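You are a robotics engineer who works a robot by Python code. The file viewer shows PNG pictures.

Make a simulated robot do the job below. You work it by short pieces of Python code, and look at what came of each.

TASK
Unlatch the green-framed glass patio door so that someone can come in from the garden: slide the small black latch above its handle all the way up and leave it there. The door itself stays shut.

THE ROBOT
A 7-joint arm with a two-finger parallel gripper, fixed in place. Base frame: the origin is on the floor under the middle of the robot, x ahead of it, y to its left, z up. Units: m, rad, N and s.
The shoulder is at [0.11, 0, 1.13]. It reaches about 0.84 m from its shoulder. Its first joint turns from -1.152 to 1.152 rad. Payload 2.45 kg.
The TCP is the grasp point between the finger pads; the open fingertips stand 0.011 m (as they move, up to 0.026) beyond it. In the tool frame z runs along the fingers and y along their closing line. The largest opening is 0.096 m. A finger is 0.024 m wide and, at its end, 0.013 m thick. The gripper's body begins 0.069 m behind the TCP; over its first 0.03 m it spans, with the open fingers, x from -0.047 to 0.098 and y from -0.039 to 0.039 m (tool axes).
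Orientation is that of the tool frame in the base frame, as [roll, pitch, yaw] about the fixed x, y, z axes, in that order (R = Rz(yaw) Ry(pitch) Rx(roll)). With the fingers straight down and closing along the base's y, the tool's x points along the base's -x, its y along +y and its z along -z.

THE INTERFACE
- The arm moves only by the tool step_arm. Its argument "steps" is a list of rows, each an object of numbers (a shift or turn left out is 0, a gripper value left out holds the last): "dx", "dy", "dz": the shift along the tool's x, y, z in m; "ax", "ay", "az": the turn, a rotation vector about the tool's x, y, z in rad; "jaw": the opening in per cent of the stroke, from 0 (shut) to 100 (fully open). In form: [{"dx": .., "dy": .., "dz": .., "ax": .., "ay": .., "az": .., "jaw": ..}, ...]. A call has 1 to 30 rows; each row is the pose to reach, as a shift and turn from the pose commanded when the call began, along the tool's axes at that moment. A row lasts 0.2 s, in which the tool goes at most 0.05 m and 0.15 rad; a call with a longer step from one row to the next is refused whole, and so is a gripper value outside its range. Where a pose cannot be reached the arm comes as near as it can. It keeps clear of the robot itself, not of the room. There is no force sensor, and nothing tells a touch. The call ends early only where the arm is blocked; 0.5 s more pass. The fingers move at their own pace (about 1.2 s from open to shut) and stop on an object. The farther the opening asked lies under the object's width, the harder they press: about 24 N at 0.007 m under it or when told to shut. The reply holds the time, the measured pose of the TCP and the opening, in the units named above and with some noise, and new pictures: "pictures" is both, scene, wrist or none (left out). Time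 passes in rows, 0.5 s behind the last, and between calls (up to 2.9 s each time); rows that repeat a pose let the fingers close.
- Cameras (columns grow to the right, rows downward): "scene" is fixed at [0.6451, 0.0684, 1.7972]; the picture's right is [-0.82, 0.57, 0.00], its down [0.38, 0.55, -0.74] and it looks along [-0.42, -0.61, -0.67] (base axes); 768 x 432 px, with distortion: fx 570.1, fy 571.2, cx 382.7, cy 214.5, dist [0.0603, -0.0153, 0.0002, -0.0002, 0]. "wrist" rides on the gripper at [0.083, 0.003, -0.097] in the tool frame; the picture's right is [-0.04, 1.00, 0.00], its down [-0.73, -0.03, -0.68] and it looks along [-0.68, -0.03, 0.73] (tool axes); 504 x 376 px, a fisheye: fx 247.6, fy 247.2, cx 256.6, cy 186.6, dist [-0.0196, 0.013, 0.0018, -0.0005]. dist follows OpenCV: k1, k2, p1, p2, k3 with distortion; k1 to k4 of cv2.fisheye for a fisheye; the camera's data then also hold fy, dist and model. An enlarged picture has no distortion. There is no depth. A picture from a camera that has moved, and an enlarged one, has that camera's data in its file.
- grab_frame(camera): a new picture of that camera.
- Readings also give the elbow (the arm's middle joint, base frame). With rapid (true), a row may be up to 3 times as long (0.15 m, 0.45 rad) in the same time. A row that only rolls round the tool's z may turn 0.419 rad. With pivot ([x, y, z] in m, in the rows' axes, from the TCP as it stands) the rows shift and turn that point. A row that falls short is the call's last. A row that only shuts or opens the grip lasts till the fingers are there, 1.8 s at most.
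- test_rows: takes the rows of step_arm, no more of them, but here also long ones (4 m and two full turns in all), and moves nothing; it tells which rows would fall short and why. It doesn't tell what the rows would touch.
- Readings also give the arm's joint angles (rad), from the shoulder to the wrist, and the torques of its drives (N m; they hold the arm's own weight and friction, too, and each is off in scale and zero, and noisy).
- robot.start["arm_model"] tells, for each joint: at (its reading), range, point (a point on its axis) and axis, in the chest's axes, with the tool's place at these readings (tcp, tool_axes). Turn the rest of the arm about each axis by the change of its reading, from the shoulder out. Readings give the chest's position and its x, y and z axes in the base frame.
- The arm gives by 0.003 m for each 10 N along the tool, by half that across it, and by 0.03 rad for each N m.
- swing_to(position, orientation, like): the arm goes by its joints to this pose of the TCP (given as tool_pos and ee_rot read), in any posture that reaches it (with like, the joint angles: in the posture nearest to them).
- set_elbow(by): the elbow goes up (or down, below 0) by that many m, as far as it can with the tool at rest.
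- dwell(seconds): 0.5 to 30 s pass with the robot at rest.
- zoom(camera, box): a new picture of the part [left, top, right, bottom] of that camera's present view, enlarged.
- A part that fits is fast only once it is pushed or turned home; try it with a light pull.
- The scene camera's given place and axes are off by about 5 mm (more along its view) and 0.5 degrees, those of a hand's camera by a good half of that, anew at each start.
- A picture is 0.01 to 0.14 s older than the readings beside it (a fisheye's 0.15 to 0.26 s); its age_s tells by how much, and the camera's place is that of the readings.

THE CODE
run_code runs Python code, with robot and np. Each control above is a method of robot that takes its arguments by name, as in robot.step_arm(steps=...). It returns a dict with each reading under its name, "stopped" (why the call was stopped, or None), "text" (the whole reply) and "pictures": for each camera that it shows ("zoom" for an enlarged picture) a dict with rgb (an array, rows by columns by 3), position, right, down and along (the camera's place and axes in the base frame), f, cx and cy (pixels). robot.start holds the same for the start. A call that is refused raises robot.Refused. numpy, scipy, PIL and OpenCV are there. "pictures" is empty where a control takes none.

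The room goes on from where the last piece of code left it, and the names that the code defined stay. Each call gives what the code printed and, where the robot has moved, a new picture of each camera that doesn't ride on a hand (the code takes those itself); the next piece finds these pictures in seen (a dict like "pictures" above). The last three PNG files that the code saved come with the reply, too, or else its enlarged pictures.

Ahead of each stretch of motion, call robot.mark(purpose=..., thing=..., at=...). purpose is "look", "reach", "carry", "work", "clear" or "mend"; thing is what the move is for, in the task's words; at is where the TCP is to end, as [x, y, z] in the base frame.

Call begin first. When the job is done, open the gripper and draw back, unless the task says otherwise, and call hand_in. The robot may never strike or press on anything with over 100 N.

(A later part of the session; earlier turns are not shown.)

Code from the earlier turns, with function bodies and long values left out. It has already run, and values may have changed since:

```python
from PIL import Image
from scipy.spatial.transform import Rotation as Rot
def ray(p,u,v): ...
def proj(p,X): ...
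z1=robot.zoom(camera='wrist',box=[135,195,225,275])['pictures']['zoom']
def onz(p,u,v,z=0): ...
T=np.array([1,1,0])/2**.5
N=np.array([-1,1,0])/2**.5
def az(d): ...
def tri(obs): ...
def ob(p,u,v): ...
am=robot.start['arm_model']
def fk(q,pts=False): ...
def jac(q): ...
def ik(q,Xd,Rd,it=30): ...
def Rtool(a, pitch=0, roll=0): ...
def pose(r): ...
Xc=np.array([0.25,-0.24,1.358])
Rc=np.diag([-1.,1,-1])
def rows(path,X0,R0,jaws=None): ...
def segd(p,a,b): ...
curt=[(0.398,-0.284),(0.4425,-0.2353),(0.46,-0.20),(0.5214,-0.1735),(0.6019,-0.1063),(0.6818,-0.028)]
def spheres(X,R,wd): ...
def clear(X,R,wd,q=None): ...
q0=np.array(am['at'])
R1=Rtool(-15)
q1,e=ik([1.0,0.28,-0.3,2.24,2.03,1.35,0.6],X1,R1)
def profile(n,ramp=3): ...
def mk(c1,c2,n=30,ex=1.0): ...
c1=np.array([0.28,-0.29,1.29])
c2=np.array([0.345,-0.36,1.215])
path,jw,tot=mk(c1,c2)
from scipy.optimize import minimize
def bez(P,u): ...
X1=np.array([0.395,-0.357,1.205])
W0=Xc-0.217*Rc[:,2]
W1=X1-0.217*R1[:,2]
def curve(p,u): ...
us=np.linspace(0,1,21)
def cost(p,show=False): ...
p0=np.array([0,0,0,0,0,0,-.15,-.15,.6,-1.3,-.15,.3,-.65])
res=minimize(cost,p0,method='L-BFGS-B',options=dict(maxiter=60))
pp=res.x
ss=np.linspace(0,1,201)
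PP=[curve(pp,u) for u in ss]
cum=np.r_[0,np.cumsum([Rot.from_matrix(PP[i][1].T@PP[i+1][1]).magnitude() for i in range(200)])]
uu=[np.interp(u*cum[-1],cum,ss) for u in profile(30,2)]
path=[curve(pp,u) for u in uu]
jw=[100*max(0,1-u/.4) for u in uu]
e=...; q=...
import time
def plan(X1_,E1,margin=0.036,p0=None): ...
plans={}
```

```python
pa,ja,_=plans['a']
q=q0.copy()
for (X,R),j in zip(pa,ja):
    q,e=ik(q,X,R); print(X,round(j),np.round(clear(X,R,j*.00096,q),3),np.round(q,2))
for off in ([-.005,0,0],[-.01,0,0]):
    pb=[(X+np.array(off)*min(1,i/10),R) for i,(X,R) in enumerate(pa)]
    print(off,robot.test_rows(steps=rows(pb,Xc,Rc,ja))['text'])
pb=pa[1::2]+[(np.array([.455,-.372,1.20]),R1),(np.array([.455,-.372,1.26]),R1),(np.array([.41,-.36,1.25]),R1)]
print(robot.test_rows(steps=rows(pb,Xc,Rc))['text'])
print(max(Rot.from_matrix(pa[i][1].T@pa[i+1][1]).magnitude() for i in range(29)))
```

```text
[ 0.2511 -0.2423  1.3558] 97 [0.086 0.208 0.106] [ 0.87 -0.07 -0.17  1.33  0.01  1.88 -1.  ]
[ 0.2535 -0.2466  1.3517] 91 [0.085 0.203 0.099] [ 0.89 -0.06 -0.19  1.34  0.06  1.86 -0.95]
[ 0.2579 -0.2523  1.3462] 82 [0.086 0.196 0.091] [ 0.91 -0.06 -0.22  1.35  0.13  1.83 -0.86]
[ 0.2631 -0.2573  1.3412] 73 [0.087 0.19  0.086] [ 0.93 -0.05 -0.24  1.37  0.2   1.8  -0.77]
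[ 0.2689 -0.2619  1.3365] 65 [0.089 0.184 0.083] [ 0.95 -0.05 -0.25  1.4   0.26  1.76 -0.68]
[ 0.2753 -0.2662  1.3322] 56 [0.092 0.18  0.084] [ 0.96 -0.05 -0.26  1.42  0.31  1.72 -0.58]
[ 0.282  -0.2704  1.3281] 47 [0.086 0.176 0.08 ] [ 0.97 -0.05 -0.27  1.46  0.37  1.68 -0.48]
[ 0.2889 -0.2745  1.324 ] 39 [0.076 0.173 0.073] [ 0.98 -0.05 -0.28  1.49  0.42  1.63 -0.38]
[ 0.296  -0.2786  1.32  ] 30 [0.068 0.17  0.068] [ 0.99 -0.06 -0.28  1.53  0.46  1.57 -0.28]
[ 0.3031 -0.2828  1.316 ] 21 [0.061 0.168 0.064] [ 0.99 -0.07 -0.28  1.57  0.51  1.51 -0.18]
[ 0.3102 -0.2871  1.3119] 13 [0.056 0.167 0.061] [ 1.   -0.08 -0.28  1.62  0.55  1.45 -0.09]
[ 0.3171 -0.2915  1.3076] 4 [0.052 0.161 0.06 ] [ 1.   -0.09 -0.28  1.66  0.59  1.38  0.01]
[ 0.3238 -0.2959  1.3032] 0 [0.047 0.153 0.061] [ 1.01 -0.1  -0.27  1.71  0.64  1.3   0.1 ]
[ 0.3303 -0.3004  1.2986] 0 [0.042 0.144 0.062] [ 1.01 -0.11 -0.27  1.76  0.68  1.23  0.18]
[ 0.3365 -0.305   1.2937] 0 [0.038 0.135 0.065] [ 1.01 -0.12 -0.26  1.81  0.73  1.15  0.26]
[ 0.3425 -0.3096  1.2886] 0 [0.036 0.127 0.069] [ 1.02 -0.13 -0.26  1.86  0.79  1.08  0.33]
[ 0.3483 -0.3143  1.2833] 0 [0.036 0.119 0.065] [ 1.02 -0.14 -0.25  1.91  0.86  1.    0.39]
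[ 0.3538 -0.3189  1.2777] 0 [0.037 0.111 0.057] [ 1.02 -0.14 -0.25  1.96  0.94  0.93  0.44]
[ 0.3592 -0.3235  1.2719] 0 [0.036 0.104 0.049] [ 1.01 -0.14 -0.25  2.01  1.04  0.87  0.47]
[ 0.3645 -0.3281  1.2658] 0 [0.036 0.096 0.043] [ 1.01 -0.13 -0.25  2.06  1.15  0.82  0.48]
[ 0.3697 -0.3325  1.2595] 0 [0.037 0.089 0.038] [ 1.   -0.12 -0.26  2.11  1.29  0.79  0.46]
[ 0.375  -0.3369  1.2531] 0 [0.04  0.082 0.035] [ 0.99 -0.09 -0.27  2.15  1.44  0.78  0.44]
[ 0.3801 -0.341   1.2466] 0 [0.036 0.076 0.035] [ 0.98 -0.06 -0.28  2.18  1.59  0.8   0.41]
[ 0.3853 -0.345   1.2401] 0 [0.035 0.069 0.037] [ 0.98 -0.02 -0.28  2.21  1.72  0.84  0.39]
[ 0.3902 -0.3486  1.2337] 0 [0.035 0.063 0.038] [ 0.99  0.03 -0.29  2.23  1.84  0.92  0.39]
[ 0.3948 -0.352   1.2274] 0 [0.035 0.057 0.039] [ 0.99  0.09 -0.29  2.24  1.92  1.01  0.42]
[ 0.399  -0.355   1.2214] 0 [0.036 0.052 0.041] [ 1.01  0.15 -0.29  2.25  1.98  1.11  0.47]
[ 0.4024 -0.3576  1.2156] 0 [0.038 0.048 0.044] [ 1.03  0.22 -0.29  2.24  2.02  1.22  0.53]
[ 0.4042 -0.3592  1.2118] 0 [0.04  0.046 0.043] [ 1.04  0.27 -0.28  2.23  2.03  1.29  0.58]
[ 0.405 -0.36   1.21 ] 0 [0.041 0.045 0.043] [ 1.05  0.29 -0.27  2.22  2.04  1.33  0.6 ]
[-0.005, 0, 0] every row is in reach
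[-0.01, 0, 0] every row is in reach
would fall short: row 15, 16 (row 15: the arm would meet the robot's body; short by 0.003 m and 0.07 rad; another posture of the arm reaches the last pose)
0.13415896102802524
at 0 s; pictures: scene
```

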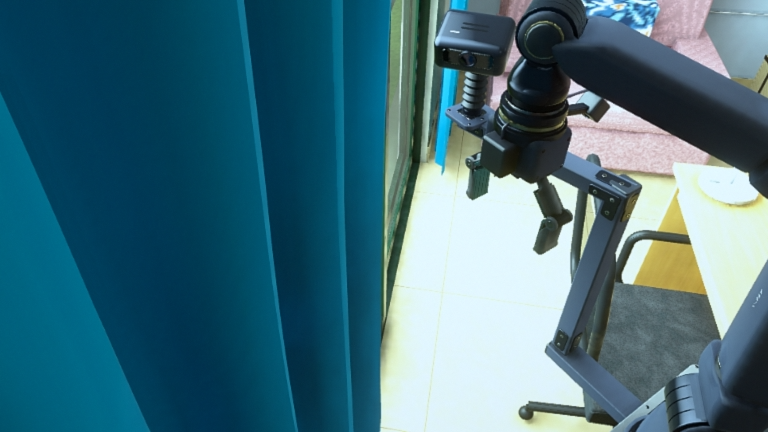

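```python
fin=[(np.array([.455,-.372,1.20]),R1),(np.array([.455,-.372,1.26]),R1),(np.array([.41,-.36,1.25]),R1)]
pb=pa[2:-2]+[pa[-1]]+fin
print(len(pb),robot.test_rows(steps=rows(pb,Xc,Rc))['text'])
pb=pa[2:-2]+[pa[-1]]+[(np.array([.405,-.36,z_]),R1) for z_ in (1.19,1.17,1.15)]
print(len(pb),robot.test_rows(steps=rows(pb,Xc,Rc))['text'])
pb=pa[2:-2]+[pa[-1]]+[(np.array([x_,-.36,1.21]),R1) for x_ in (.39,.38,.37)]
print(len(pb),robot.test_rows(steps=rows(pb,Xc,Rc))['text'])
pb2=plans['b'][0];R2=pb2[-1][1]
pb=pb2[2:-2]+[pb2[-1]]+[(X+[0,0,.007],R2) for X,_ in fin]
print(len(pb),robot.test_rows(steps=rows(pb,Xc,Rc))['text'])
r=robot.test_rows(steps=rows(pb,Xc,Rc)); print(r)
```

```text
30 would fall short: row 28 (row 28: the arm would meet the robot's body; short by 0.039 m and 0.0 rad; another posture of the arm reaches the last pose)
30 would fall short: row 28, 29, 30 (row 28: the arm would meet the robot's body; short by 0.02 m and 0.0 rad; another posture of the arm reaches the last pose)
30 would fall short: row 30 (row 30: the arm would meet the robot's body; short by 0.006 m and 0.0 rad; another posture of the arm reaches the last pose)
30 every row is in reach
{'stopped': None, 'text': 'every row is in reach', 'every row is in reach': '', 'pictures': {}}
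at 0 s; pictures: scene
```

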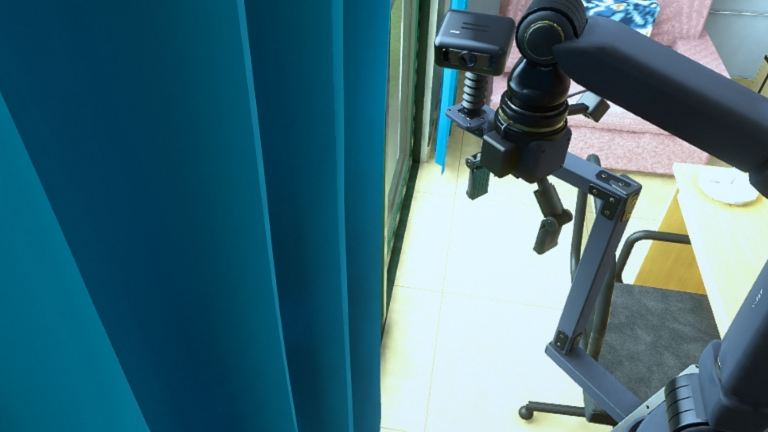

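```python
for key in ('b',):
    pb2=plans[key][0];R2=pb2[-1][1]
    for zs in ([1.20,1.19,1.18],[1.17,1.16,1.15]):
        pb=pb2[2:-2]+[pb2[-1]]+[(np.array([.455,-.372,z_]),R2) for z_ in zs]
        print(key,zs,robot.test_rows(steps=rows(pb,Xc,Rc))['text'])
    for off in ([-.005,0,0],[-.01,0,0],[0,0,-.01]):
        pb=[(X+np.array(off)*min(1,i/10),R) for i,(X,R) in enumerate(pb2)]
        print(off,robot.test_rows(steps=rows(pb,Xc,Rc))['text'])
pd_,jd,p_=plan(np.array([.405,-.36,1.232]),(-15,22,0),p0=plans['b'][2]); plans['d']=(pd_,jd,p_)
pb2=pd_;R2=pb2[-1][1]
print(robot.test_rows(steps=rows(pb2,Xc,Rc))['text'])
for zs in ([1.20,1.19,1.18],[1.17,1.16,1.15]):
    pb=pb2[2:-2]+[pb2[-1]]+[(np.array([.455,-.372,z_]),R2) for z_ in zs]
    print('d',zs,robot.test_rows(steps=rows(pb,Xc,Rc))['text'])
```

```text
b [1.2, 1.19, 1.18] every row is in reach
b [1.17, 1.16, 1.15] every row is in reach
[-0.005, 0, 0] every row is in reach
[-0.01, 0, 0] every row is in reach
[0, 0, -0.01] every row is in reach
rot,len,clear 3.47912982339709 0.23695264572290997 [0.0346 0.0455 0.0346]
would fall short: row 27, 28, 29, 30 (row 27: the arm would meet the robot's body; short by 0.001 m and 0.244 rad; another posture of the arm reaches the last pose)
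d [1.2, 1.19, 1.18] would fall short: row 25, 26, 27, 28, 29, 30 (row 25: the arm would meet the robot's body; short by 0.001 m and 0.244 rad; another posture of the arm reaches the last pose)
d [1.17, 1.16, 1.15] would fall short: row 25, 26, 27, 28, 29, 30 (row 25: the arm would meet the robot's body; short by 0.001 m and 0.244 rad; another posture of the arm reaches the last pose)
at 0 s; pictures: scene
```

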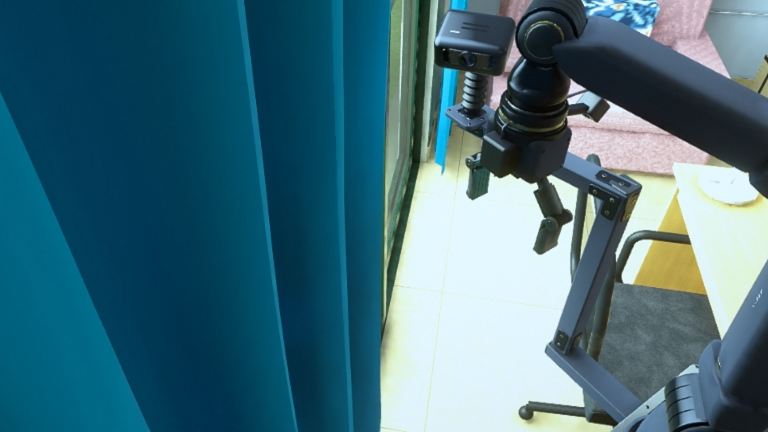

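```python
pb,jb,_=plans['b']
robot.mark(purpose='reach',thing='small black latch',at=[float(v) for v in pb[-1][0]])
r=robot.step_arm(steps=rows(pb,Xc,Rc,jb),pictures='both')
print(r['text'])
Xcmd,Rcmd=pb[-1]
print(Xcmd,Rot.from_matrix(Rcmd).as_euler('xyz'))
r1=robot.grab_frame(camera='wrist'); w1=r1['pictures']['wrist']
Image.fromarray(w1['rgb']).resize((1008,752),Image.LANCZOS).save('w1.png')
```

```text
t: 6.4
tool_pos: [0.406, -0.3609, 1.2244]
ee_rot: [3.13, -1.313, -0.25]
gripper_width: 0.0002
joint angles: [0.881, 0.15, -0.426, 2.114, 1.744, 1.04, 0.927]
joint torques: [0.11, -5.82, -0.55, -4.15, 1.24, 0.69, -0.07]
elbow: [0.1459, -0.0646, 1.4423]
joints allow a turn about the tool's z of: [1.92, -3.84]
chest position: [0.1104, -0.0002, 1.1303]
chest axes: [[1.0, 0.0, 0.0], [0.0, 1.0, 0.0], [0.0, 0.0, 1.0]]
[ 0.405 -0.36   1.225] [ 3.1416 -1.309  -0.2618]
at 6 s; pictures: scene, w1.png
```

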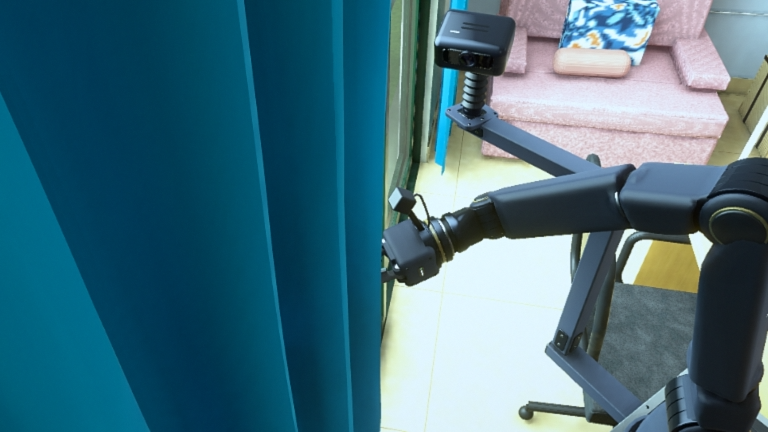

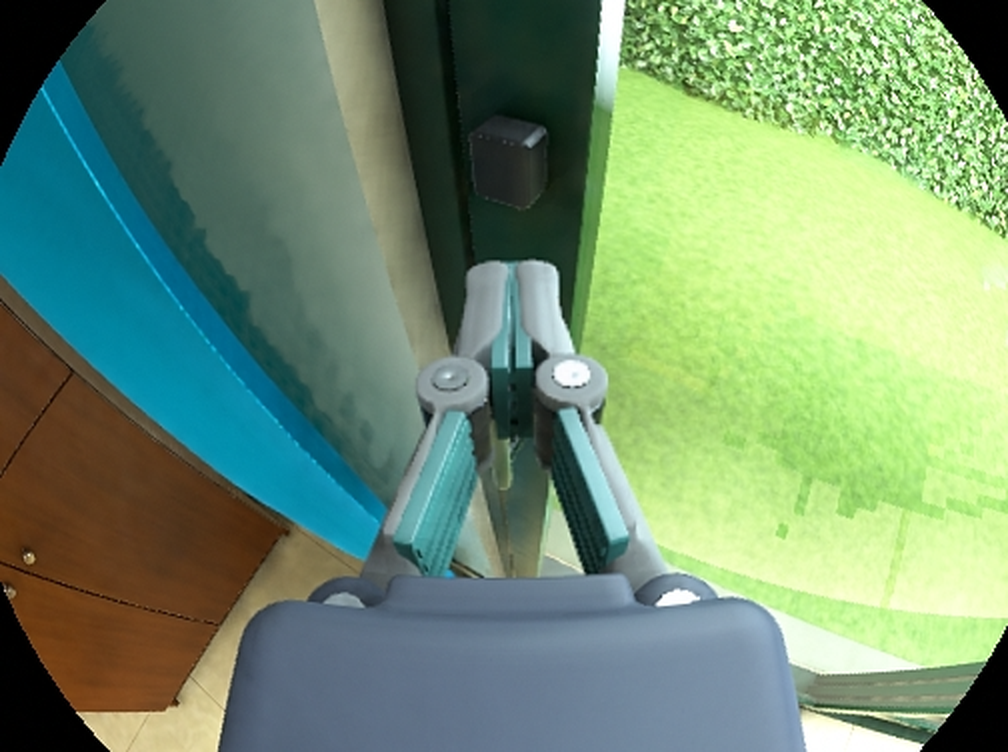

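```python
def show(z,name,g=0.55,sc=2):
    a=(255*(z['rgb']/255.)**g).astype(np.uint8)
    Image.fromarray(a).resize((a.shape[1]*sc,a.shape[0]*sc),Image.LANCZOS).save(name)
y1=robot.zoom(camera='wrist',box=[212,38,296,122])['pictures']['zoom']
y2=robot.zoom(camera='wrist',box=[200,110,312,222])['pictures']['zoom']
show(y1,'y1.png');show(y2,'y2.png',1);show(z1,'z1.png')
print({k:v for k,v in y1.items() if k!='rgb'})
```

```text
{'position': array([ 0.3357, -0.344 ,  1.3287]), 'right': array([-0.2675, -0.9629, -0.0347]), 'down': array([-0.8082,  0.2439, -0.5361]), 'along': array([ 0.5248, -0.1154, -0.8434]), 'f': 1166.5, 'cx': 266.2, 'cy': 816.5, 'age_s': 0.193}
at 6 s; pictures: y1.png, y2.png, z1.png
```

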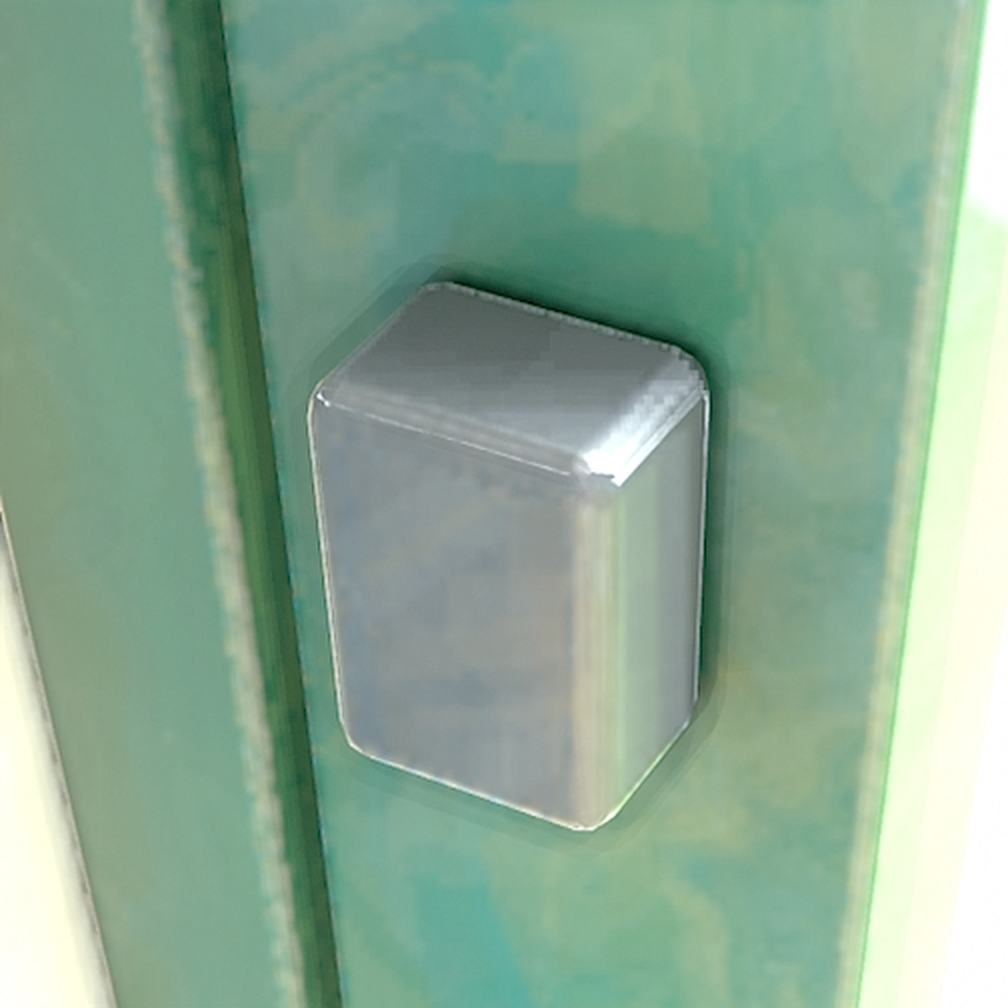

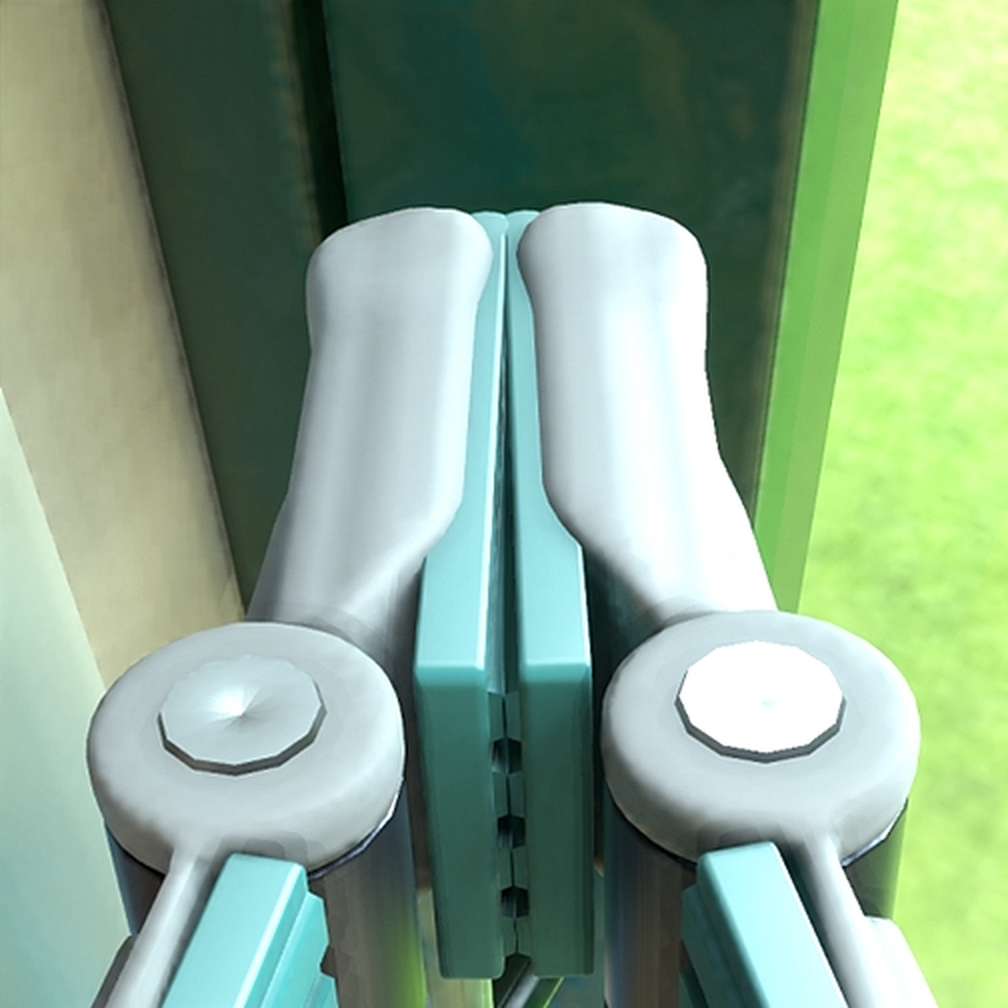

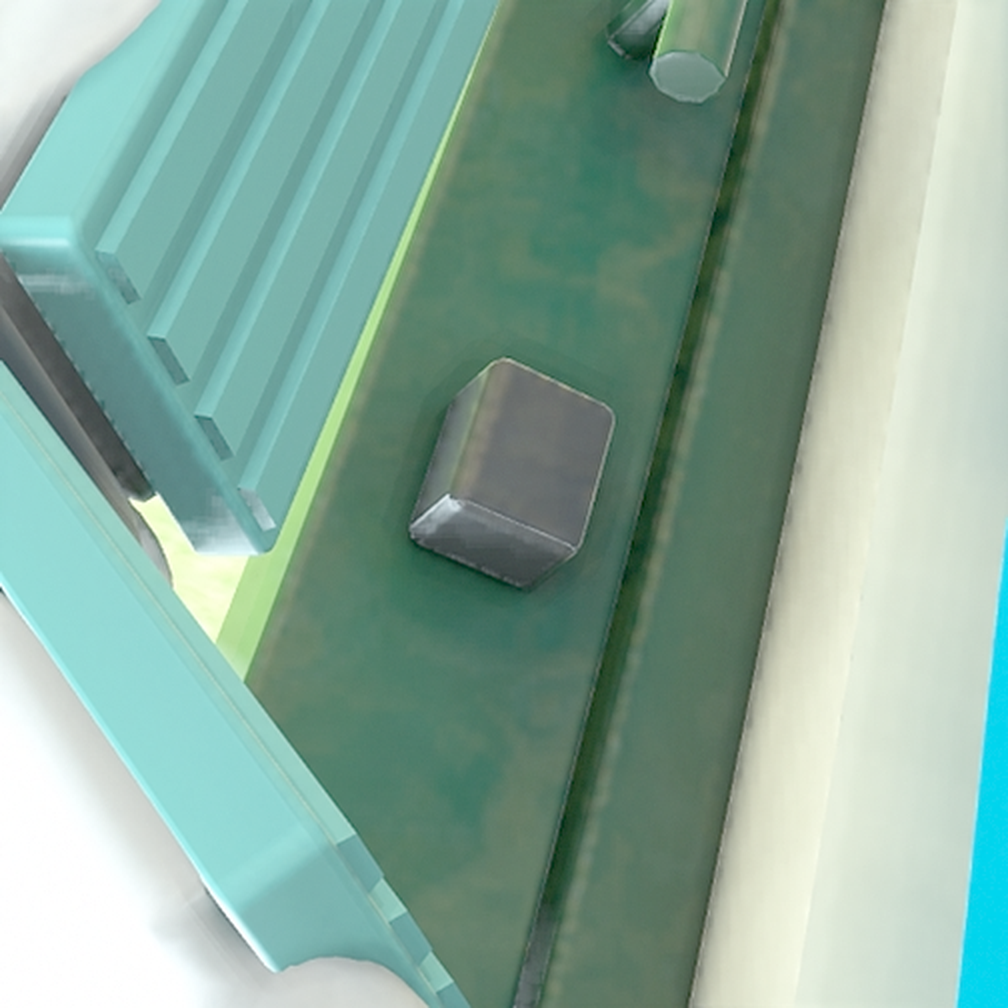

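```python
from scipy.optimize import least_squares
Z=np.array([0,0,1.])
cy1={(1,1,1):(308,395),(-1,1,1):(603,474),(1,1,-1):(345,750),(-1,1,-1):(592,838),(1,-1,1):(437,275),(-1,-1,1):(710,358),(-1,-1,-1):(697,712)}
cz1={(1,1,1):(582,549),(-1,1,1):(453,494),(1,1,-1):(617,409),(-1,1,-1):(500,354),(1,-1,1):(528,592),(-1,-1,1):(406,538),(-1,-1,-1):(449,404)}
def cor(p,k): return p[0]*T+p[1]*N+p[2]*Z+k[0]*p[3]/2*T+k[1]*p[4]/2*N+k[2]*p[5]/2*Z
def resid(p):
    e=[]
    for k,uv in cy1.items(): e+=list((proj(y1,cor(p,k))[0]-(np.array(uv)/2-.25))/2.5)
    for k,uv in cz1.items(): e+=list((proj(z1,cor(p,k))[0]+p[6:8]-(np.array(uv)/2-.25))/1.2)
    return np.r_[e,p[6:8]/8]
f=least_squares(resid,[.07,-.6,1.23,.024,.015,.028,0,0],x_scale=[.01]*6+[5,5]); print(f.x,np.round(f.fun,1))
print('sd',np.sqrt(np.diag(np.linalg.inv(f.jac.T@f.jac))))
print('centre',cor(f.x,(0,0,0)))
for k in cy1: print(k,tri([ob(y1,*(np.array(cy1[k])/2)),ob(z1,*(np.array(cz1[k])/2))]))
Xm,Rm=pose(r1)
def intool(p,u,v,Xm,Rm,x=.012):
    o=Rm.T@(np.array(p['position'])-Xm); d=Rm.T@ray(p,u,v); return o+d*(x-o[0])/d[0]
for uv in [(505,212),(430,208),(590,203),(310,262),(704,250),(308,320),(707,320),(450,665),(560,662)]: print(uv,intool(y2,uv[0]/2,uv[1]/2,Xm,Rm),intool(y2,uv[0]/2,uv[1]/2,Xm,Rm,.010))
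print(intool(y2,470/2,978/2,Xm,Rm,-.011))
```

```text
[ 0.0768 -0.6174  1.2253  0.0228  0.017   0.0284 -3.2341 -5.8387] [-0.5  0.2 -1.5  1.4  0.4 -0.2  1.6 -0.6 -1.1  0.5  0.6 -0.9  1.  -0.5
 -1.   0.3  1.1  0.6 -0.1  0.4  0.1  0.4 -0.3 -0.3 -0.6  0.6  0.8 -1.8
 -0.4 -0.7]
sd [0.0017 0.0028 0.0021 0.0004 0.0004 0.0005 1.8754 0.712 ]
centre [ 0.4909 -0.3822  1.2253]
(1, 1, 1) (array([ 0.4878, -0.3674,  1.2416]), [np.float64(0.0008148725801860469), np.float64(0.0008148725801861721)])
(-1, 1, 1) (array([ 0.4673, -0.3819,  1.2448]), [np.float64(0.0009312368450728524), np.float64(0.0009312368450727131)])
(1, 1, -1) (array([ 0.4871, -0.3672,  1.2142]), [np.float64(0.000989617719449122), np.float64(0.000989617719448971)])
(-1, 1, -1) (array([ 0.4691, -0.3818,  1.216 ]), [np.float64(0.0010814523697784103), np.float64(0.0010814523697781314)])
(1, -1, 1) (array([ 0.4982, -0.3789,  1.2425]), [np.float64(0.0006574606711381795), np.float64(0.0006574606711382638)])
(-1, -1, 1) (array([ 0.4765, -0.3917,  1.2459]), [np.float64(0.00048601919583808644), np.float64(0.00048601919583827384)])
(-1, -1, -1) (array([ 0.4773, -0.3921,  1.2192]), [np.float64(0.0005426378512779016), np.float64(0.00054263785127784)])
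Traceback (most recent call last):
  File "code16", line 16, in <module>
    Xm,Rm=pose(r1)
          ~~~~^^^^
  File "code7", line 25, in pose
    def pose(r): return np.array(r['tool_pos']),Rot.from_euler('xyz',r['ee_rot']).as_matrix()
                                 ~^^^^^^^^^^^^
KeyError: 'tool_pos'
at 6 s; pictures: none, as the robot has not moved
```

```python
print(r1['text']); r_st=r
Xm,Rm=pose(r)
def intool(p,u,v,Xm,Rm,x=.012):
    o=Rm.T@(np.array(p['position'])-Xm); d=Rm.T@ray(p,u,v); return o+d*(x-o[0])/d[0]
print('cam in tool',Rm.T@(y2['position']-Xm), Rm.T@y2['along'])
for uv in [(505,212),(430,208),(590,203),(310,262),(704,250),(308,320),(707,320),(450,665),(560,662)]: print(uv,intool(y2,uv[0]/2,uv[1]/2,Xm,Rm),intool(y2,uv[0]/2,uv[1]/2,Xm,Rm,.010))
print(intool(y2,470/2,978/2,Xm,Rm,-.011))
# outline fit of a rounded box
oy=[(312,450),(322,560),(338,700),(380,769),(470,793),(560,824),(625,798),(675,741),(699,660),(705,520),(708,420),(660,340),(560,312),(470,287),(405,308),(345,363)]
oz=[(530,369),(590,398),(611,440),(600,480),(586,530),(562,566),(540,583),(500,578),(440,552),(415,518),(430,468),(443,422),(462,392),(485,370)]
from scipy.spatial import ConvexHull
sph=np.array([[np.cos(a)*np.cos(b),np.sin(a)*np.cos(b),np.sin(b)] for a in np.linspace(0,2*np.pi,24,endpoint=False) for b in np.linspace(-1.57,1.57,13)])
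def hullres(pic,p,rad,pts,off=(0,0),yaw=0):
    Tt=Rot.from_rotvec([0,0,yaw]).apply(T);Nn=Rot.from_rotvec([0,0,yaw]).apply(N)
    c=p[0]*T+p[1]*N+p[2]*Z
    V=np.concatenate([c+a*(p[3]/2-rad)*Tt+b*(p[4]/2-rad)*Nn+d*(p[5]/2-rad)*Z+rad*sph for a in(1,-1) for b in(1,-1) for d in(1,-1)])
    h=ConvexHull(proj(pic,V)+off); P=np.array(pts)/2-.25
    return (P@h.equations[:,:2].T+h.equations[:,2]).max(1)
def res2(p): return np.r_[hullres(y1,p,p[8],oy,yaw=p[9])/1.,hullres(z1,p,p[8],oz,p[6:8],yaw=p[9])/.7,p[6:8]/8,(p[8]-.002)/.0005,p[9]/.01]
f2=least_squares(res2,np.r_[f.x,.002,0],x_scale=[.01]*6+[5,5,.001,.01],diff_step=None); print(f2.x,np.round(f2.fun,1))
print('sd',np.sqrt(np.diag(np.linalg.inv(f2.jac.T@f2.jac))))
```

```text
taken
cam in tool [ 0.0824  0.0021 -0.0965] [-0.6786 -0.0265  0.7341]
(505, 212) [ 0.012  -0.0009  0.0259] [ 0.01   -0.001   0.0294]
(430, 208) [ 0.012  -0.0058  0.0268] [ 0.01   -0.006   0.0303]
(590, 203) [0.012  0.0047 0.0267] [0.01   0.0047 0.0302]
(310, 262) [ 0.012  -0.0133  0.0206] [ 0.01   -0.0137  0.0239]
(704, 250) [0.012  0.0117 0.0204] [0.01   0.012  0.0237]
(308, 320) [ 0.012  -0.0129  0.0138] [ 0.01   -0.0134  0.017 ]
(707, 320) [0.012  0.0113 0.0124] [0.01   0.0116 0.0155]
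(450, 665) [ 0.012  -0.0036 -0.0181] [ 0.01   -0.0037 -0.0159]
(560, 662) [ 0.012   0.0019 -0.0181] [ 0.01    0.0019 -0.0159]
[-0.011  -0.0037 -0.0192]
[ 0.0764 -0.6163  1.2259  0.0235  0.0184  0.0294 -2.3175 -5.3544  0.0022
  0.0022] [-1.1  0.4  0.8  2.3 -0.8 -0.6 -0.9  0.6 -1.  -0.  -0.   0.   0.6  1.1
 -1.  -0.4 -0.6 -1.1  0.4  0.1 -0.4  1.2  0.8 -0.8 -1.4 -0.9  0.1  1.6
  0.3  0.8 -0.3 -0.7  0.3  0.2]
sd [0.0007 0.0012 0.0009 0.0003 0.0003 0.0004 0.8384 0.3703 0.0005 0.0073]
at 6 s; pictures: none, as the robot has not moved
```

```python
def tnz(t,n,z): return t*T+n*N+z*Z
def totnz(X): return np.array([X@T,X@N,X[2]])
def onN(p,u,v,n):
    o,d=ob(p,u,v); return totnz(o+d*(n-o@N)/(d@N))
print('stile edges',onN(y1,114,0,-.6255),onN(y1,170,504,-.6255),onN(y1,490,0,-.6255),onN(y1,430,504,-.6255))
print('from view 1',onN(z1,330,200,-.6255),onN(z1,260,480,-.6255),onN(z1,125,335,-.6255))
X2=tnz(.063,-.5865,1.194)
c1=Xcmd+np.array([.010,-.002,-.018]); c2=X2+np.array([-.028,.005,0])
path=[(bez([Xcmd,c1,c2,X2],u),Rcmd) for u in profile(8,2)]
for X,R in path: print(totnz(X),np.round(clear(X,R,0),3))
rw=rows(path,Xcmd,Rcmd)
tt=robot.test_rows(steps=rows(path+[(X2+[0,0,.06],Rcmd)],Xcmd,Rcmd))['text']; print(tt)
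if tt.startswith('every'):
    robot.mark(purpose='reach',thing='small black latch',at=[float(v) for v in X2])
    r=robot.step_arm(steps=rw); Xcmd=X2; print(r['text'],totnz(np.array(r['tool_pos'])))
    r_pre=r
    w2=robot.grab_frame(camera='wrist')['pictures']['wrist']
    Image.fromarray(w2['rgb']).resize((1008,752),Image.LANCZOS).save('w2.png')
    uv=proj(w2,cor(f2.x,(0,0,0)))[0]; print(uv)
    x1=robot.zoom(camera='wrist',box=[int(uv[0]-50),int(uv[1]-45),int(uv[0]+50),int(uv[1]+55)])['pictures']['zoom']; show(x1,'x1.png',.7)
```

```text
stile edges [ 0.1028 -0.6255  1.2548] [ 0.1051 -0.6255  1.1636] [ 0.0487 -0.6255  1.2643] [ 0.0492 -0.6255  1.1871]
from view 1 [ 0.1012 -0.6255  1.1907] [ 0.1014 -0.6255  1.2968] [ 0.0476 -0.6255  1.2688]
[ 0.0328 -0.5424  1.222 ] [0.04  0.044 0.044]
[ 0.035  -0.5456  1.2165] [0.04 0.04 0.05]
[ 0.0388 -0.5513  1.209 ] [0.04  0.035 0.059]
[ 0.0434 -0.5581  1.2027] [0.035 0.028 0.068]
[ 0.0489 -0.5662  1.198 ] [0.03  0.02  0.078]
[ 0.0554 -0.5756  1.195 ] [0.024 0.01  0.088]
[ 0.0604 -0.5827  1.1941] [0.021 0.003 0.096]
[ 0.063  -0.5865  1.194 ] [ 0.02  -0.001  0.1  ]
every row is in reach
t: 8.3
tool_pos: [0.4601, -0.3707, 1.1939]
ee_rot: [3.122, -1.312, -0.241]
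gripper_width: 0.0002
joint angles: [0.817, 0.29, -0.365, 2.054, 1.911, 0.983, 0.831]
joint torques: [-0.16, -6.83, -0.6, -4.0, 1.29, 0.66, -0.08]
elbow: [0.1862, -0.0905, 1.4315]
joints allow a turn about the tool's z of: [2.094, -3.84]
chest position: [0.1104, -0.0002, 1.1303]
chest axes: [[1.0, 0.0, 0.0], [0.0, 1.0, 0.0], [0.0, 0.0, 1.0]] [ 0.0632 -0.5875  1.1939]
[264.5398  87.3984]
at 8 s; pictures: scene, w2.png, x1.png
```

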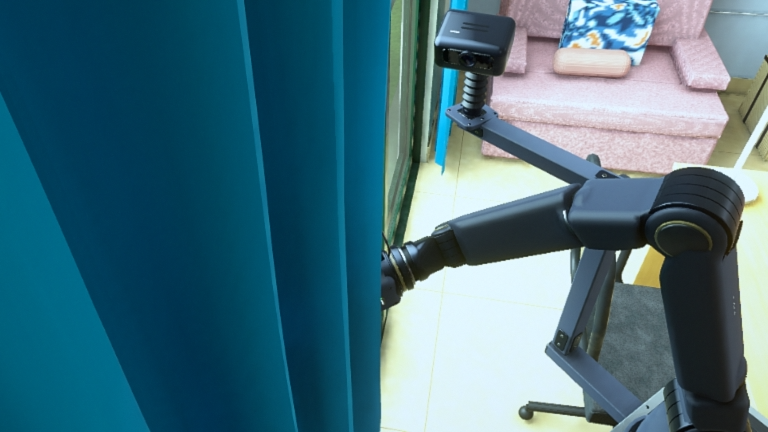

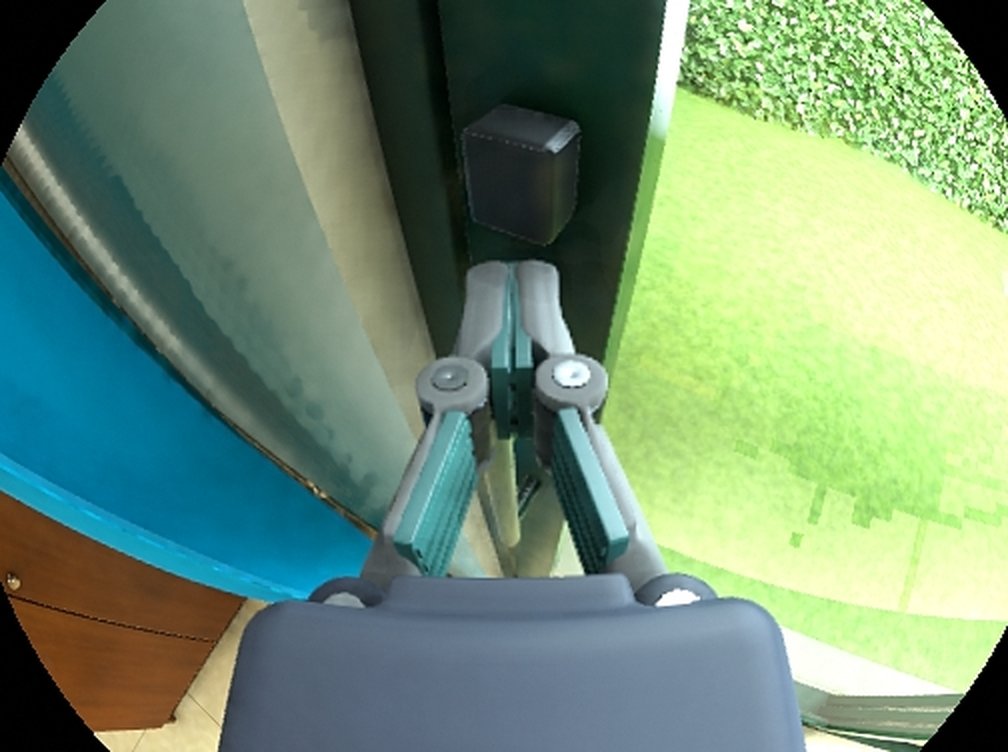

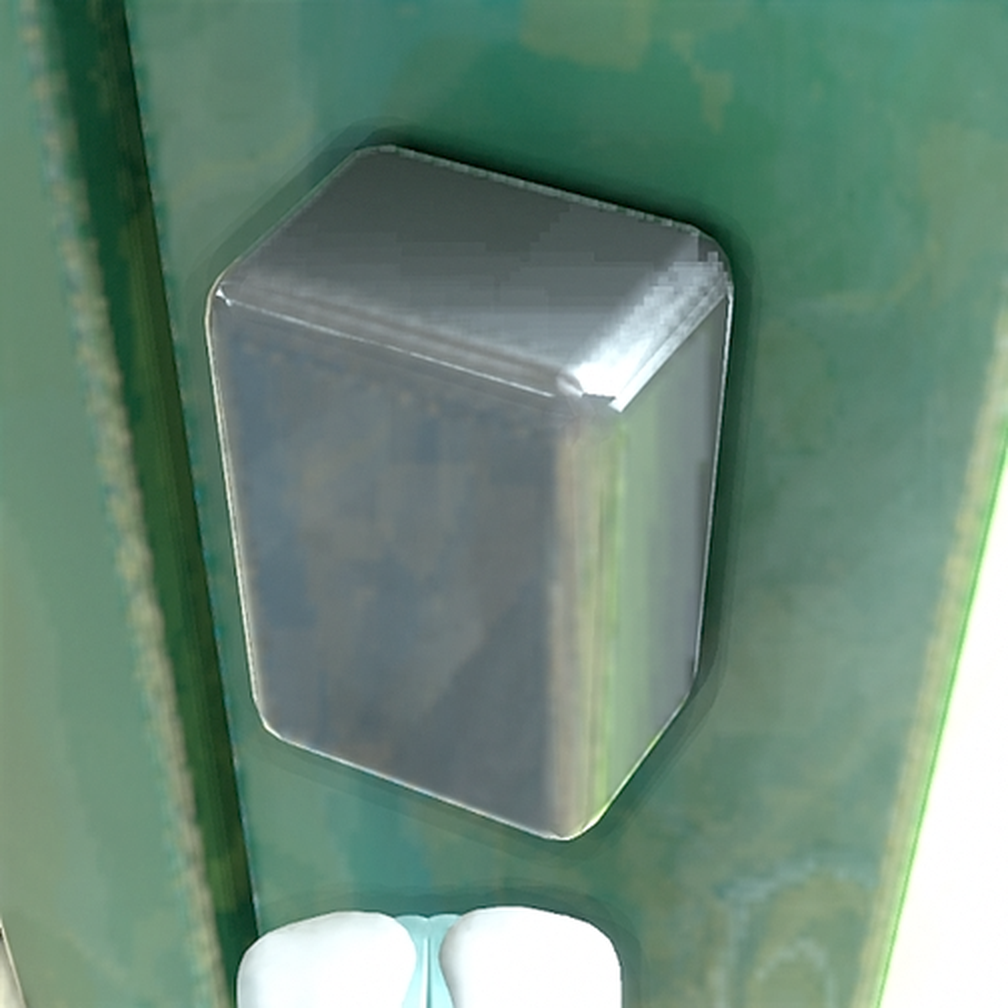

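```python
ox=[(209,370),(226,520),(249,680),(310,755),(420,794),(530,832),(615,800),(665,733),(698,640),(714,480),(731,330),(660,217),(540,183),(420,151),(320,184),(255,241)]
print('pred resid',np.round(hullres(x1,f2.x,f2.x[8],ox),1))
def res3(p): return np.r_[hullres(y1,p,p[8],oy,p[10:12],yaw=p[9])/1.,hullres(z1,p,p[8],oz,p[6:8],yaw=p[9])/.7,hullres(x1,p,p[8],ox,yaw=p[9])/1.2,p[6:8]/8,(p[8]-.002)/.0005,p[9]/.01,p[10:12]/3]
f3=least_squares(res3,np.r_[f2.x,0,0],x_scale=[.01]*6+[5,5,.001,.01,5,5]); print(f3.x,np.round(f3.fun,1))
print('sd',np.sqrt(np.diag(np.linalg.inv(f3.jac.T@f3.jac))))
print('front n',f3.x[1]+f3.x[4]/2,'back n',f3.x[1]-f3.x[4]/2,'bottom',f3.x[2]-f3.x[5]/2)
Xm,Rm=pose(r_pre)
for c in [(.012,.013,.026),(.012,.0105,.024),(.012,0,.026),(.012,-.0105,.024)]: print(c,totnz(Xm+Rm@np.array(c)))
J=jac(r_pre['joint angles'])[0]; print('torque per 10 N down',J[:3].T@[0,0,10])
```

```text
pred resid [ 15.   15.5  13.6   2.4   1.8   0.8  -9.2  -8.7 -13.5 -13.9 -13.3  -0.
   1.3   1.6  14.1  15.5]
[ 0.0771 -0.6143  1.2273  0.0234  0.0182  0.0292 -5.997  -7.1449  0.0023
  0.0029 10.9238  3.0218] [-2.1 -0.   0.9  2.3 -0.8 -0.6 -1.7 -0.3 -1.6 -0.   0.4  0.   0.6  1.1
 -2.  -1.6 -0.1 -0.6  0.7  0.3 -0.3  1.3  0.9 -0.4 -0.9 -0.6  0.3  1.7
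  0.4  0.9  0.1  1.3  0.6  0.2 -0.2 -1.   1.3  1.6 -1.3 -0.9  0.4 -0.8
  0.4  0.8  0.   1.  -0.7 -0.9  0.6  0.3  3.6  1. ]
sd [0.0003 0.0006 0.0004 0.0003 0.0003 0.0003 0.4312 0.3298 0.0005 0.0062
 0.4932 0.5123]
front n -0.6052218222636545 back n -0.6234231805475854 bottom 1.2127114128639398
(0.012, 0.013, 0.026) [ 0.0661 -0.6184  1.1989]
(0.012, 0.0105, 0.024) [ 0.0673 -0.6154  1.1994]
(0.012, 0, 0.026) [ 0.0774 -0.6119  1.1988]
(0.012, -0.0105, 0.024) [ 0.0855 -0.6049  1.1993]
torque per 10 N down [ 0.     -5.0961  0.0062 -3.6256  1.2921  1.4039  0.0001]
at 8 s; pictures: none, as the robot has not moved
```

```python
log=[]
def status(r):
    Xm,Rm=pose(r); J=jac(r['joint angles'])[0]
    dt=np.array(r['joint torques'])-np.array(r_pre['joint torques'])
    a=J[2]; F=a@dt/(a@a)
    e=totnz(Xm)-totnz(Xcmd)
    log.append((Xcmd[2],Xm[2],F))
    print('cmd z %.4f'%Xcmd[2],'err tnz',e,'rot',Rot.from_matrix(Rcmd.T@Rm).as_rotvec(),'dtau',dt,'Fz %.1f'%F,r['stopped'])
    return F,e
def look(name):
    p=robot.grab_frame(camera='wrist')['pictures']['wrist']
    Image.fromarray(p['rgb']).resize((1008,752),Image.LANCZOS).save(name+'_w.png')
    z=robot.zoom(camera='wrist',box=[195,40,335,180])['pictures']['zoom']; show(z,name+'_z.png',.7)
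    return p,z
X3=tnz(.063,-.5885,1.2165)
robot.mark(purpose='work',thing='small black latch',at=[float(v) for v in tnz(.063,-.5885,1.235)])
path=[(tnz(.063,n_,z_),Rcmd) for n_,z_ in [(-.5878,1.198),(-.5885,1.2025),(-.5885,1.207),(-.5885,1.212),(-.5885,1.2165)]]
r=robot.step_arm(steps=rows(path,Xcmd,Rcmd)); Xcmd=X3
status(r); w3,x3=look('p3')
```

```text
cmd z 1.2165 err tnz [ 0.0006 -0.0007 -0.0011] rot [ 0.0035  0.002  -0.0051] dtau [-0.06 -0.71  0.   -0.84  0.27  0.14  0.03] Fz 1.7 None
at 10 s; pictures: scene, p3_w.png, p3_z.png
```

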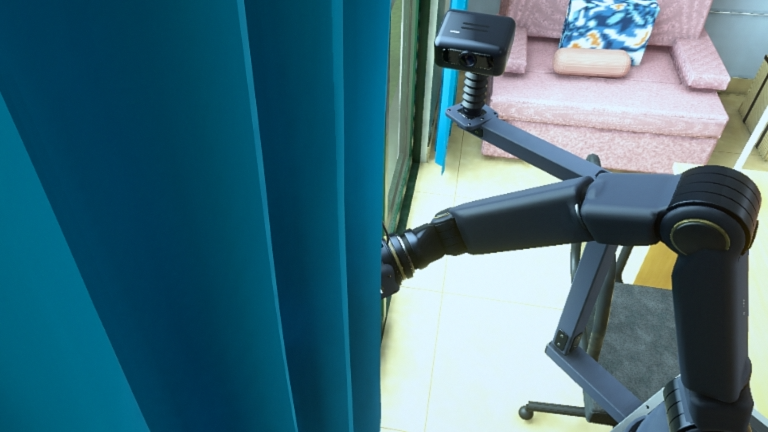

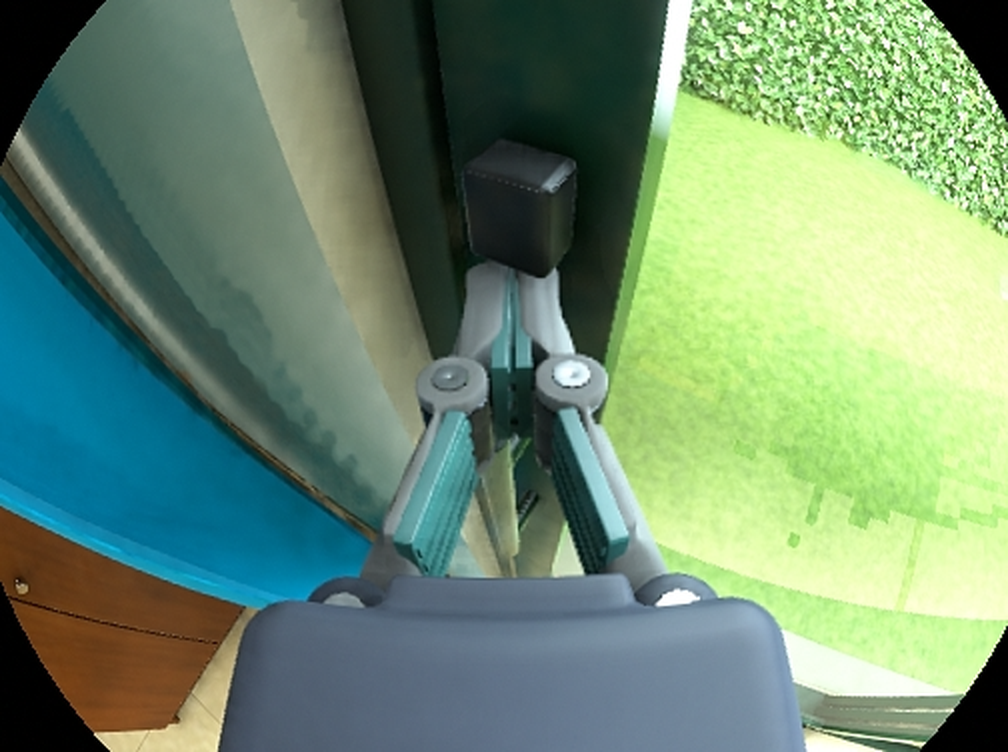

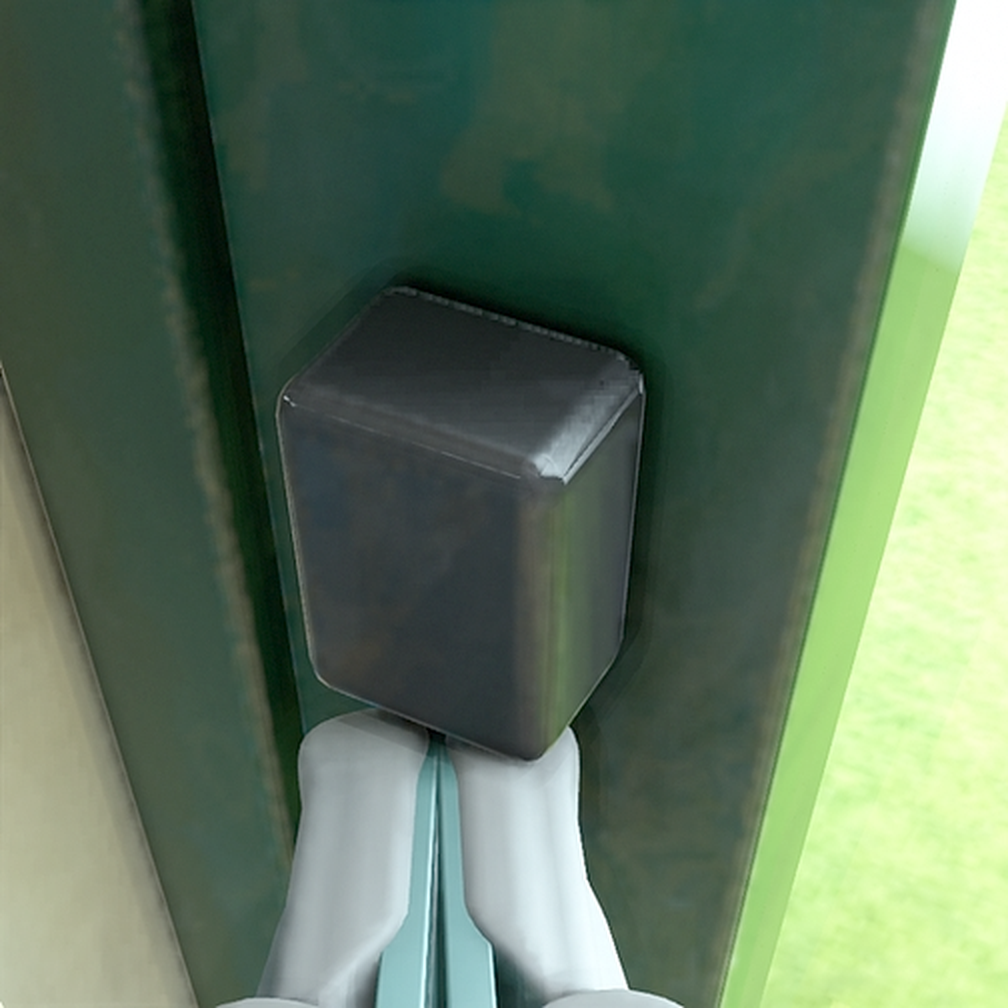

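```python
o3=[(279,450),(293,560),(309,660),(360,704),(440,735),(510,757),(565,738),(598,690),(624,630),(635,500),(645,410),(600,342),(510,316),(430,294),(350,327),(310,366)]
def latchz(pic,pts):
    g=least_squares(lambda p:hullres(pic,np.r_[p[0],f3.x[1],p[1],f3.x[3:6]],f3.x[8],pts),[f3.x[0],1.24],x_scale=[.01,.01]); return g.x,np.abs(g.fun).max()
print(latchz(x3,o3),'start',f3.x[2])
for i in range(8):
    Xn=Xcmd+[0,0,.0045]
    r=robot.step_arm(steps=rows([(Xn,Rcmd)],Xcmd,Rcmd)); Xcmd=Xn
    F,e=status(r)
    if F>7 or e[2]<-.003 or r['stopped']: break
w4,x4=look('p4')
```

```text
(array([0.0741, 1.2406]), np.float64(3.426740290377097)) start 1.2273307508029192
cmd z 1.2210 err tnz [ 0.     -0.0003 -0.0009] rot [ 0.0005  0.0011 -0.0051] dtau [-0.05 -0.59 -0.02 -0.9   0.22  0.08  0.07] Fz 1.6 None
cmd z 1.2255 err tnz [ 0.0004 -0.0007 -0.0022] rot [ 0.0016  0.004  -0.0045] dtau [ 0.1  -0.77  0.09 -1.24  0.16  0.12  0.12] Fz 2.0 None
cmd z 1.2300 err tnz [ 0.0004 -0.     -0.0024] rot [ 0.0006 -0.003  -0.0044] dtau [-0.24 -1.72 -0.01 -2.26  0.84  0.45  0.06] Fz 4.3 None
cmd z 1.2345 err tnz [ 0.     -0.     -0.0067] rot [ 0.0015 -0.014   0.0006] dtau [-0.75 -4.93  0.33 -5.85  2.94  1.24 -0.01] Fz 12.0 None
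at 12 s; pictures: scene, p4_w.png, p4_z.png
```

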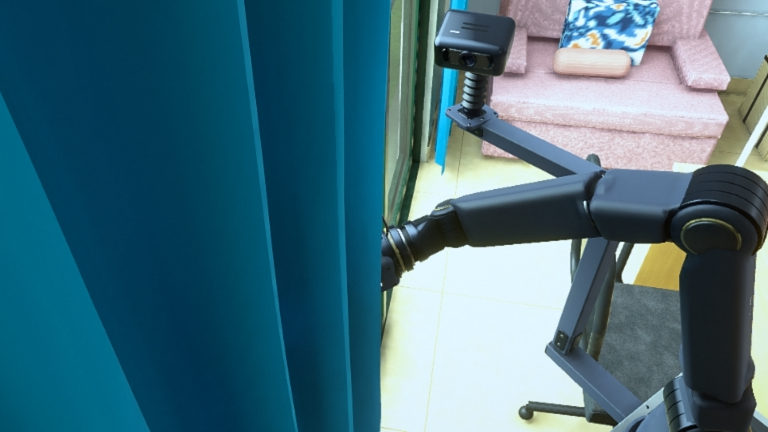

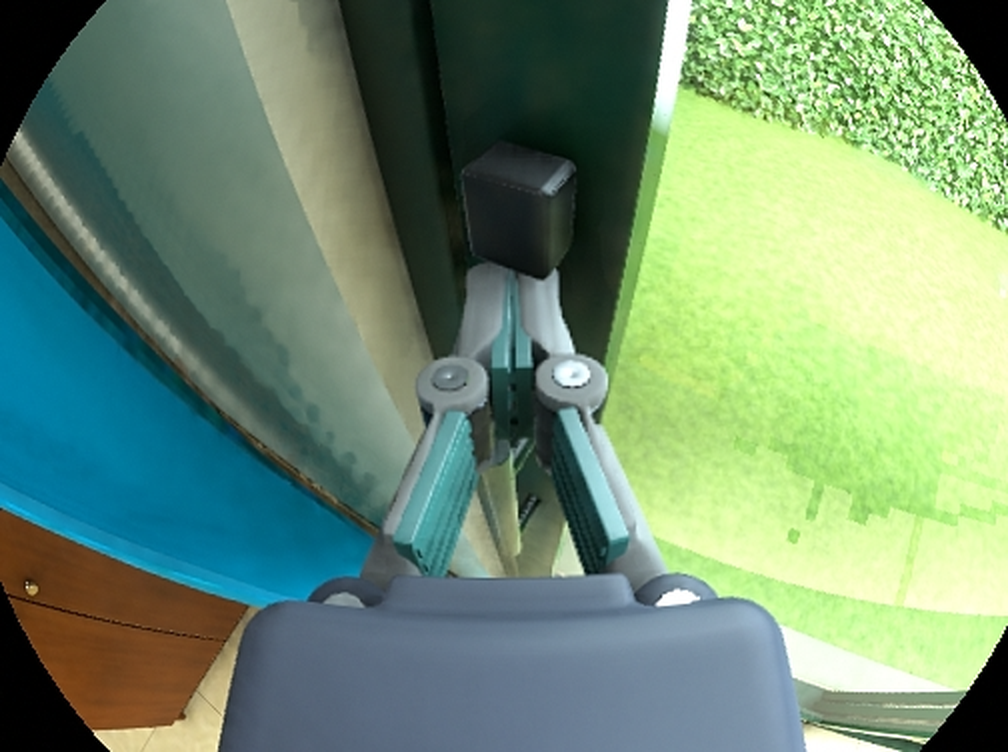

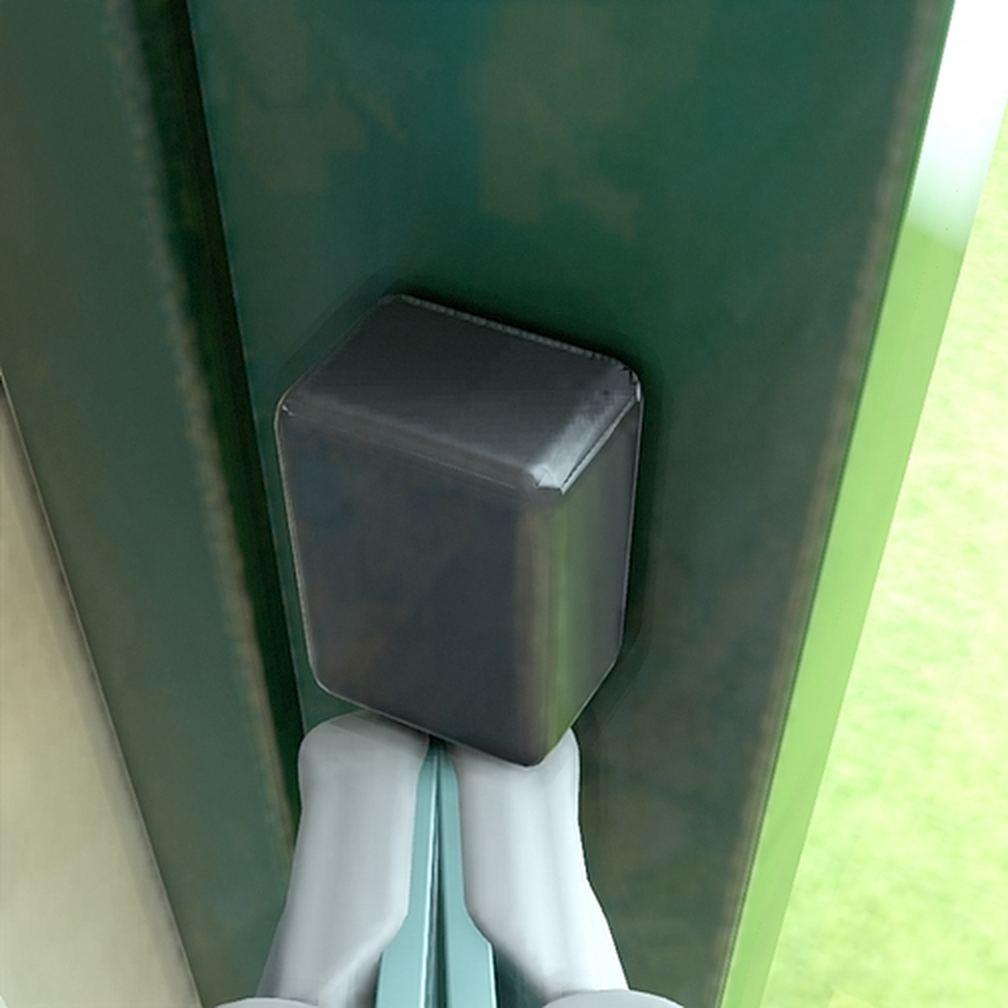

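```python
Xn=Xcmd+[0,0,.0035]
r=robot.step_arm(steps=rows([(Xn,Rcmd)],Xcmd,Rcmd)); Xcmd=Xn
F,e=status(r); print(r['tool_pos'])
w5,x5=look('p5')
```

```text
cmd z 1.2380 err tnz [ 0.0001  0.     -0.0098] rot [ 0.0009 -0.025   0.0037] dtau [ -0.91  -9.29   0.65 -10.22   5.44   2.3   -0.06] Fz 22.0 None
[0.4607, -0.3715, 1.2282]
at 12 s; pictures: scene, p5_w.png, p5_z.png
```

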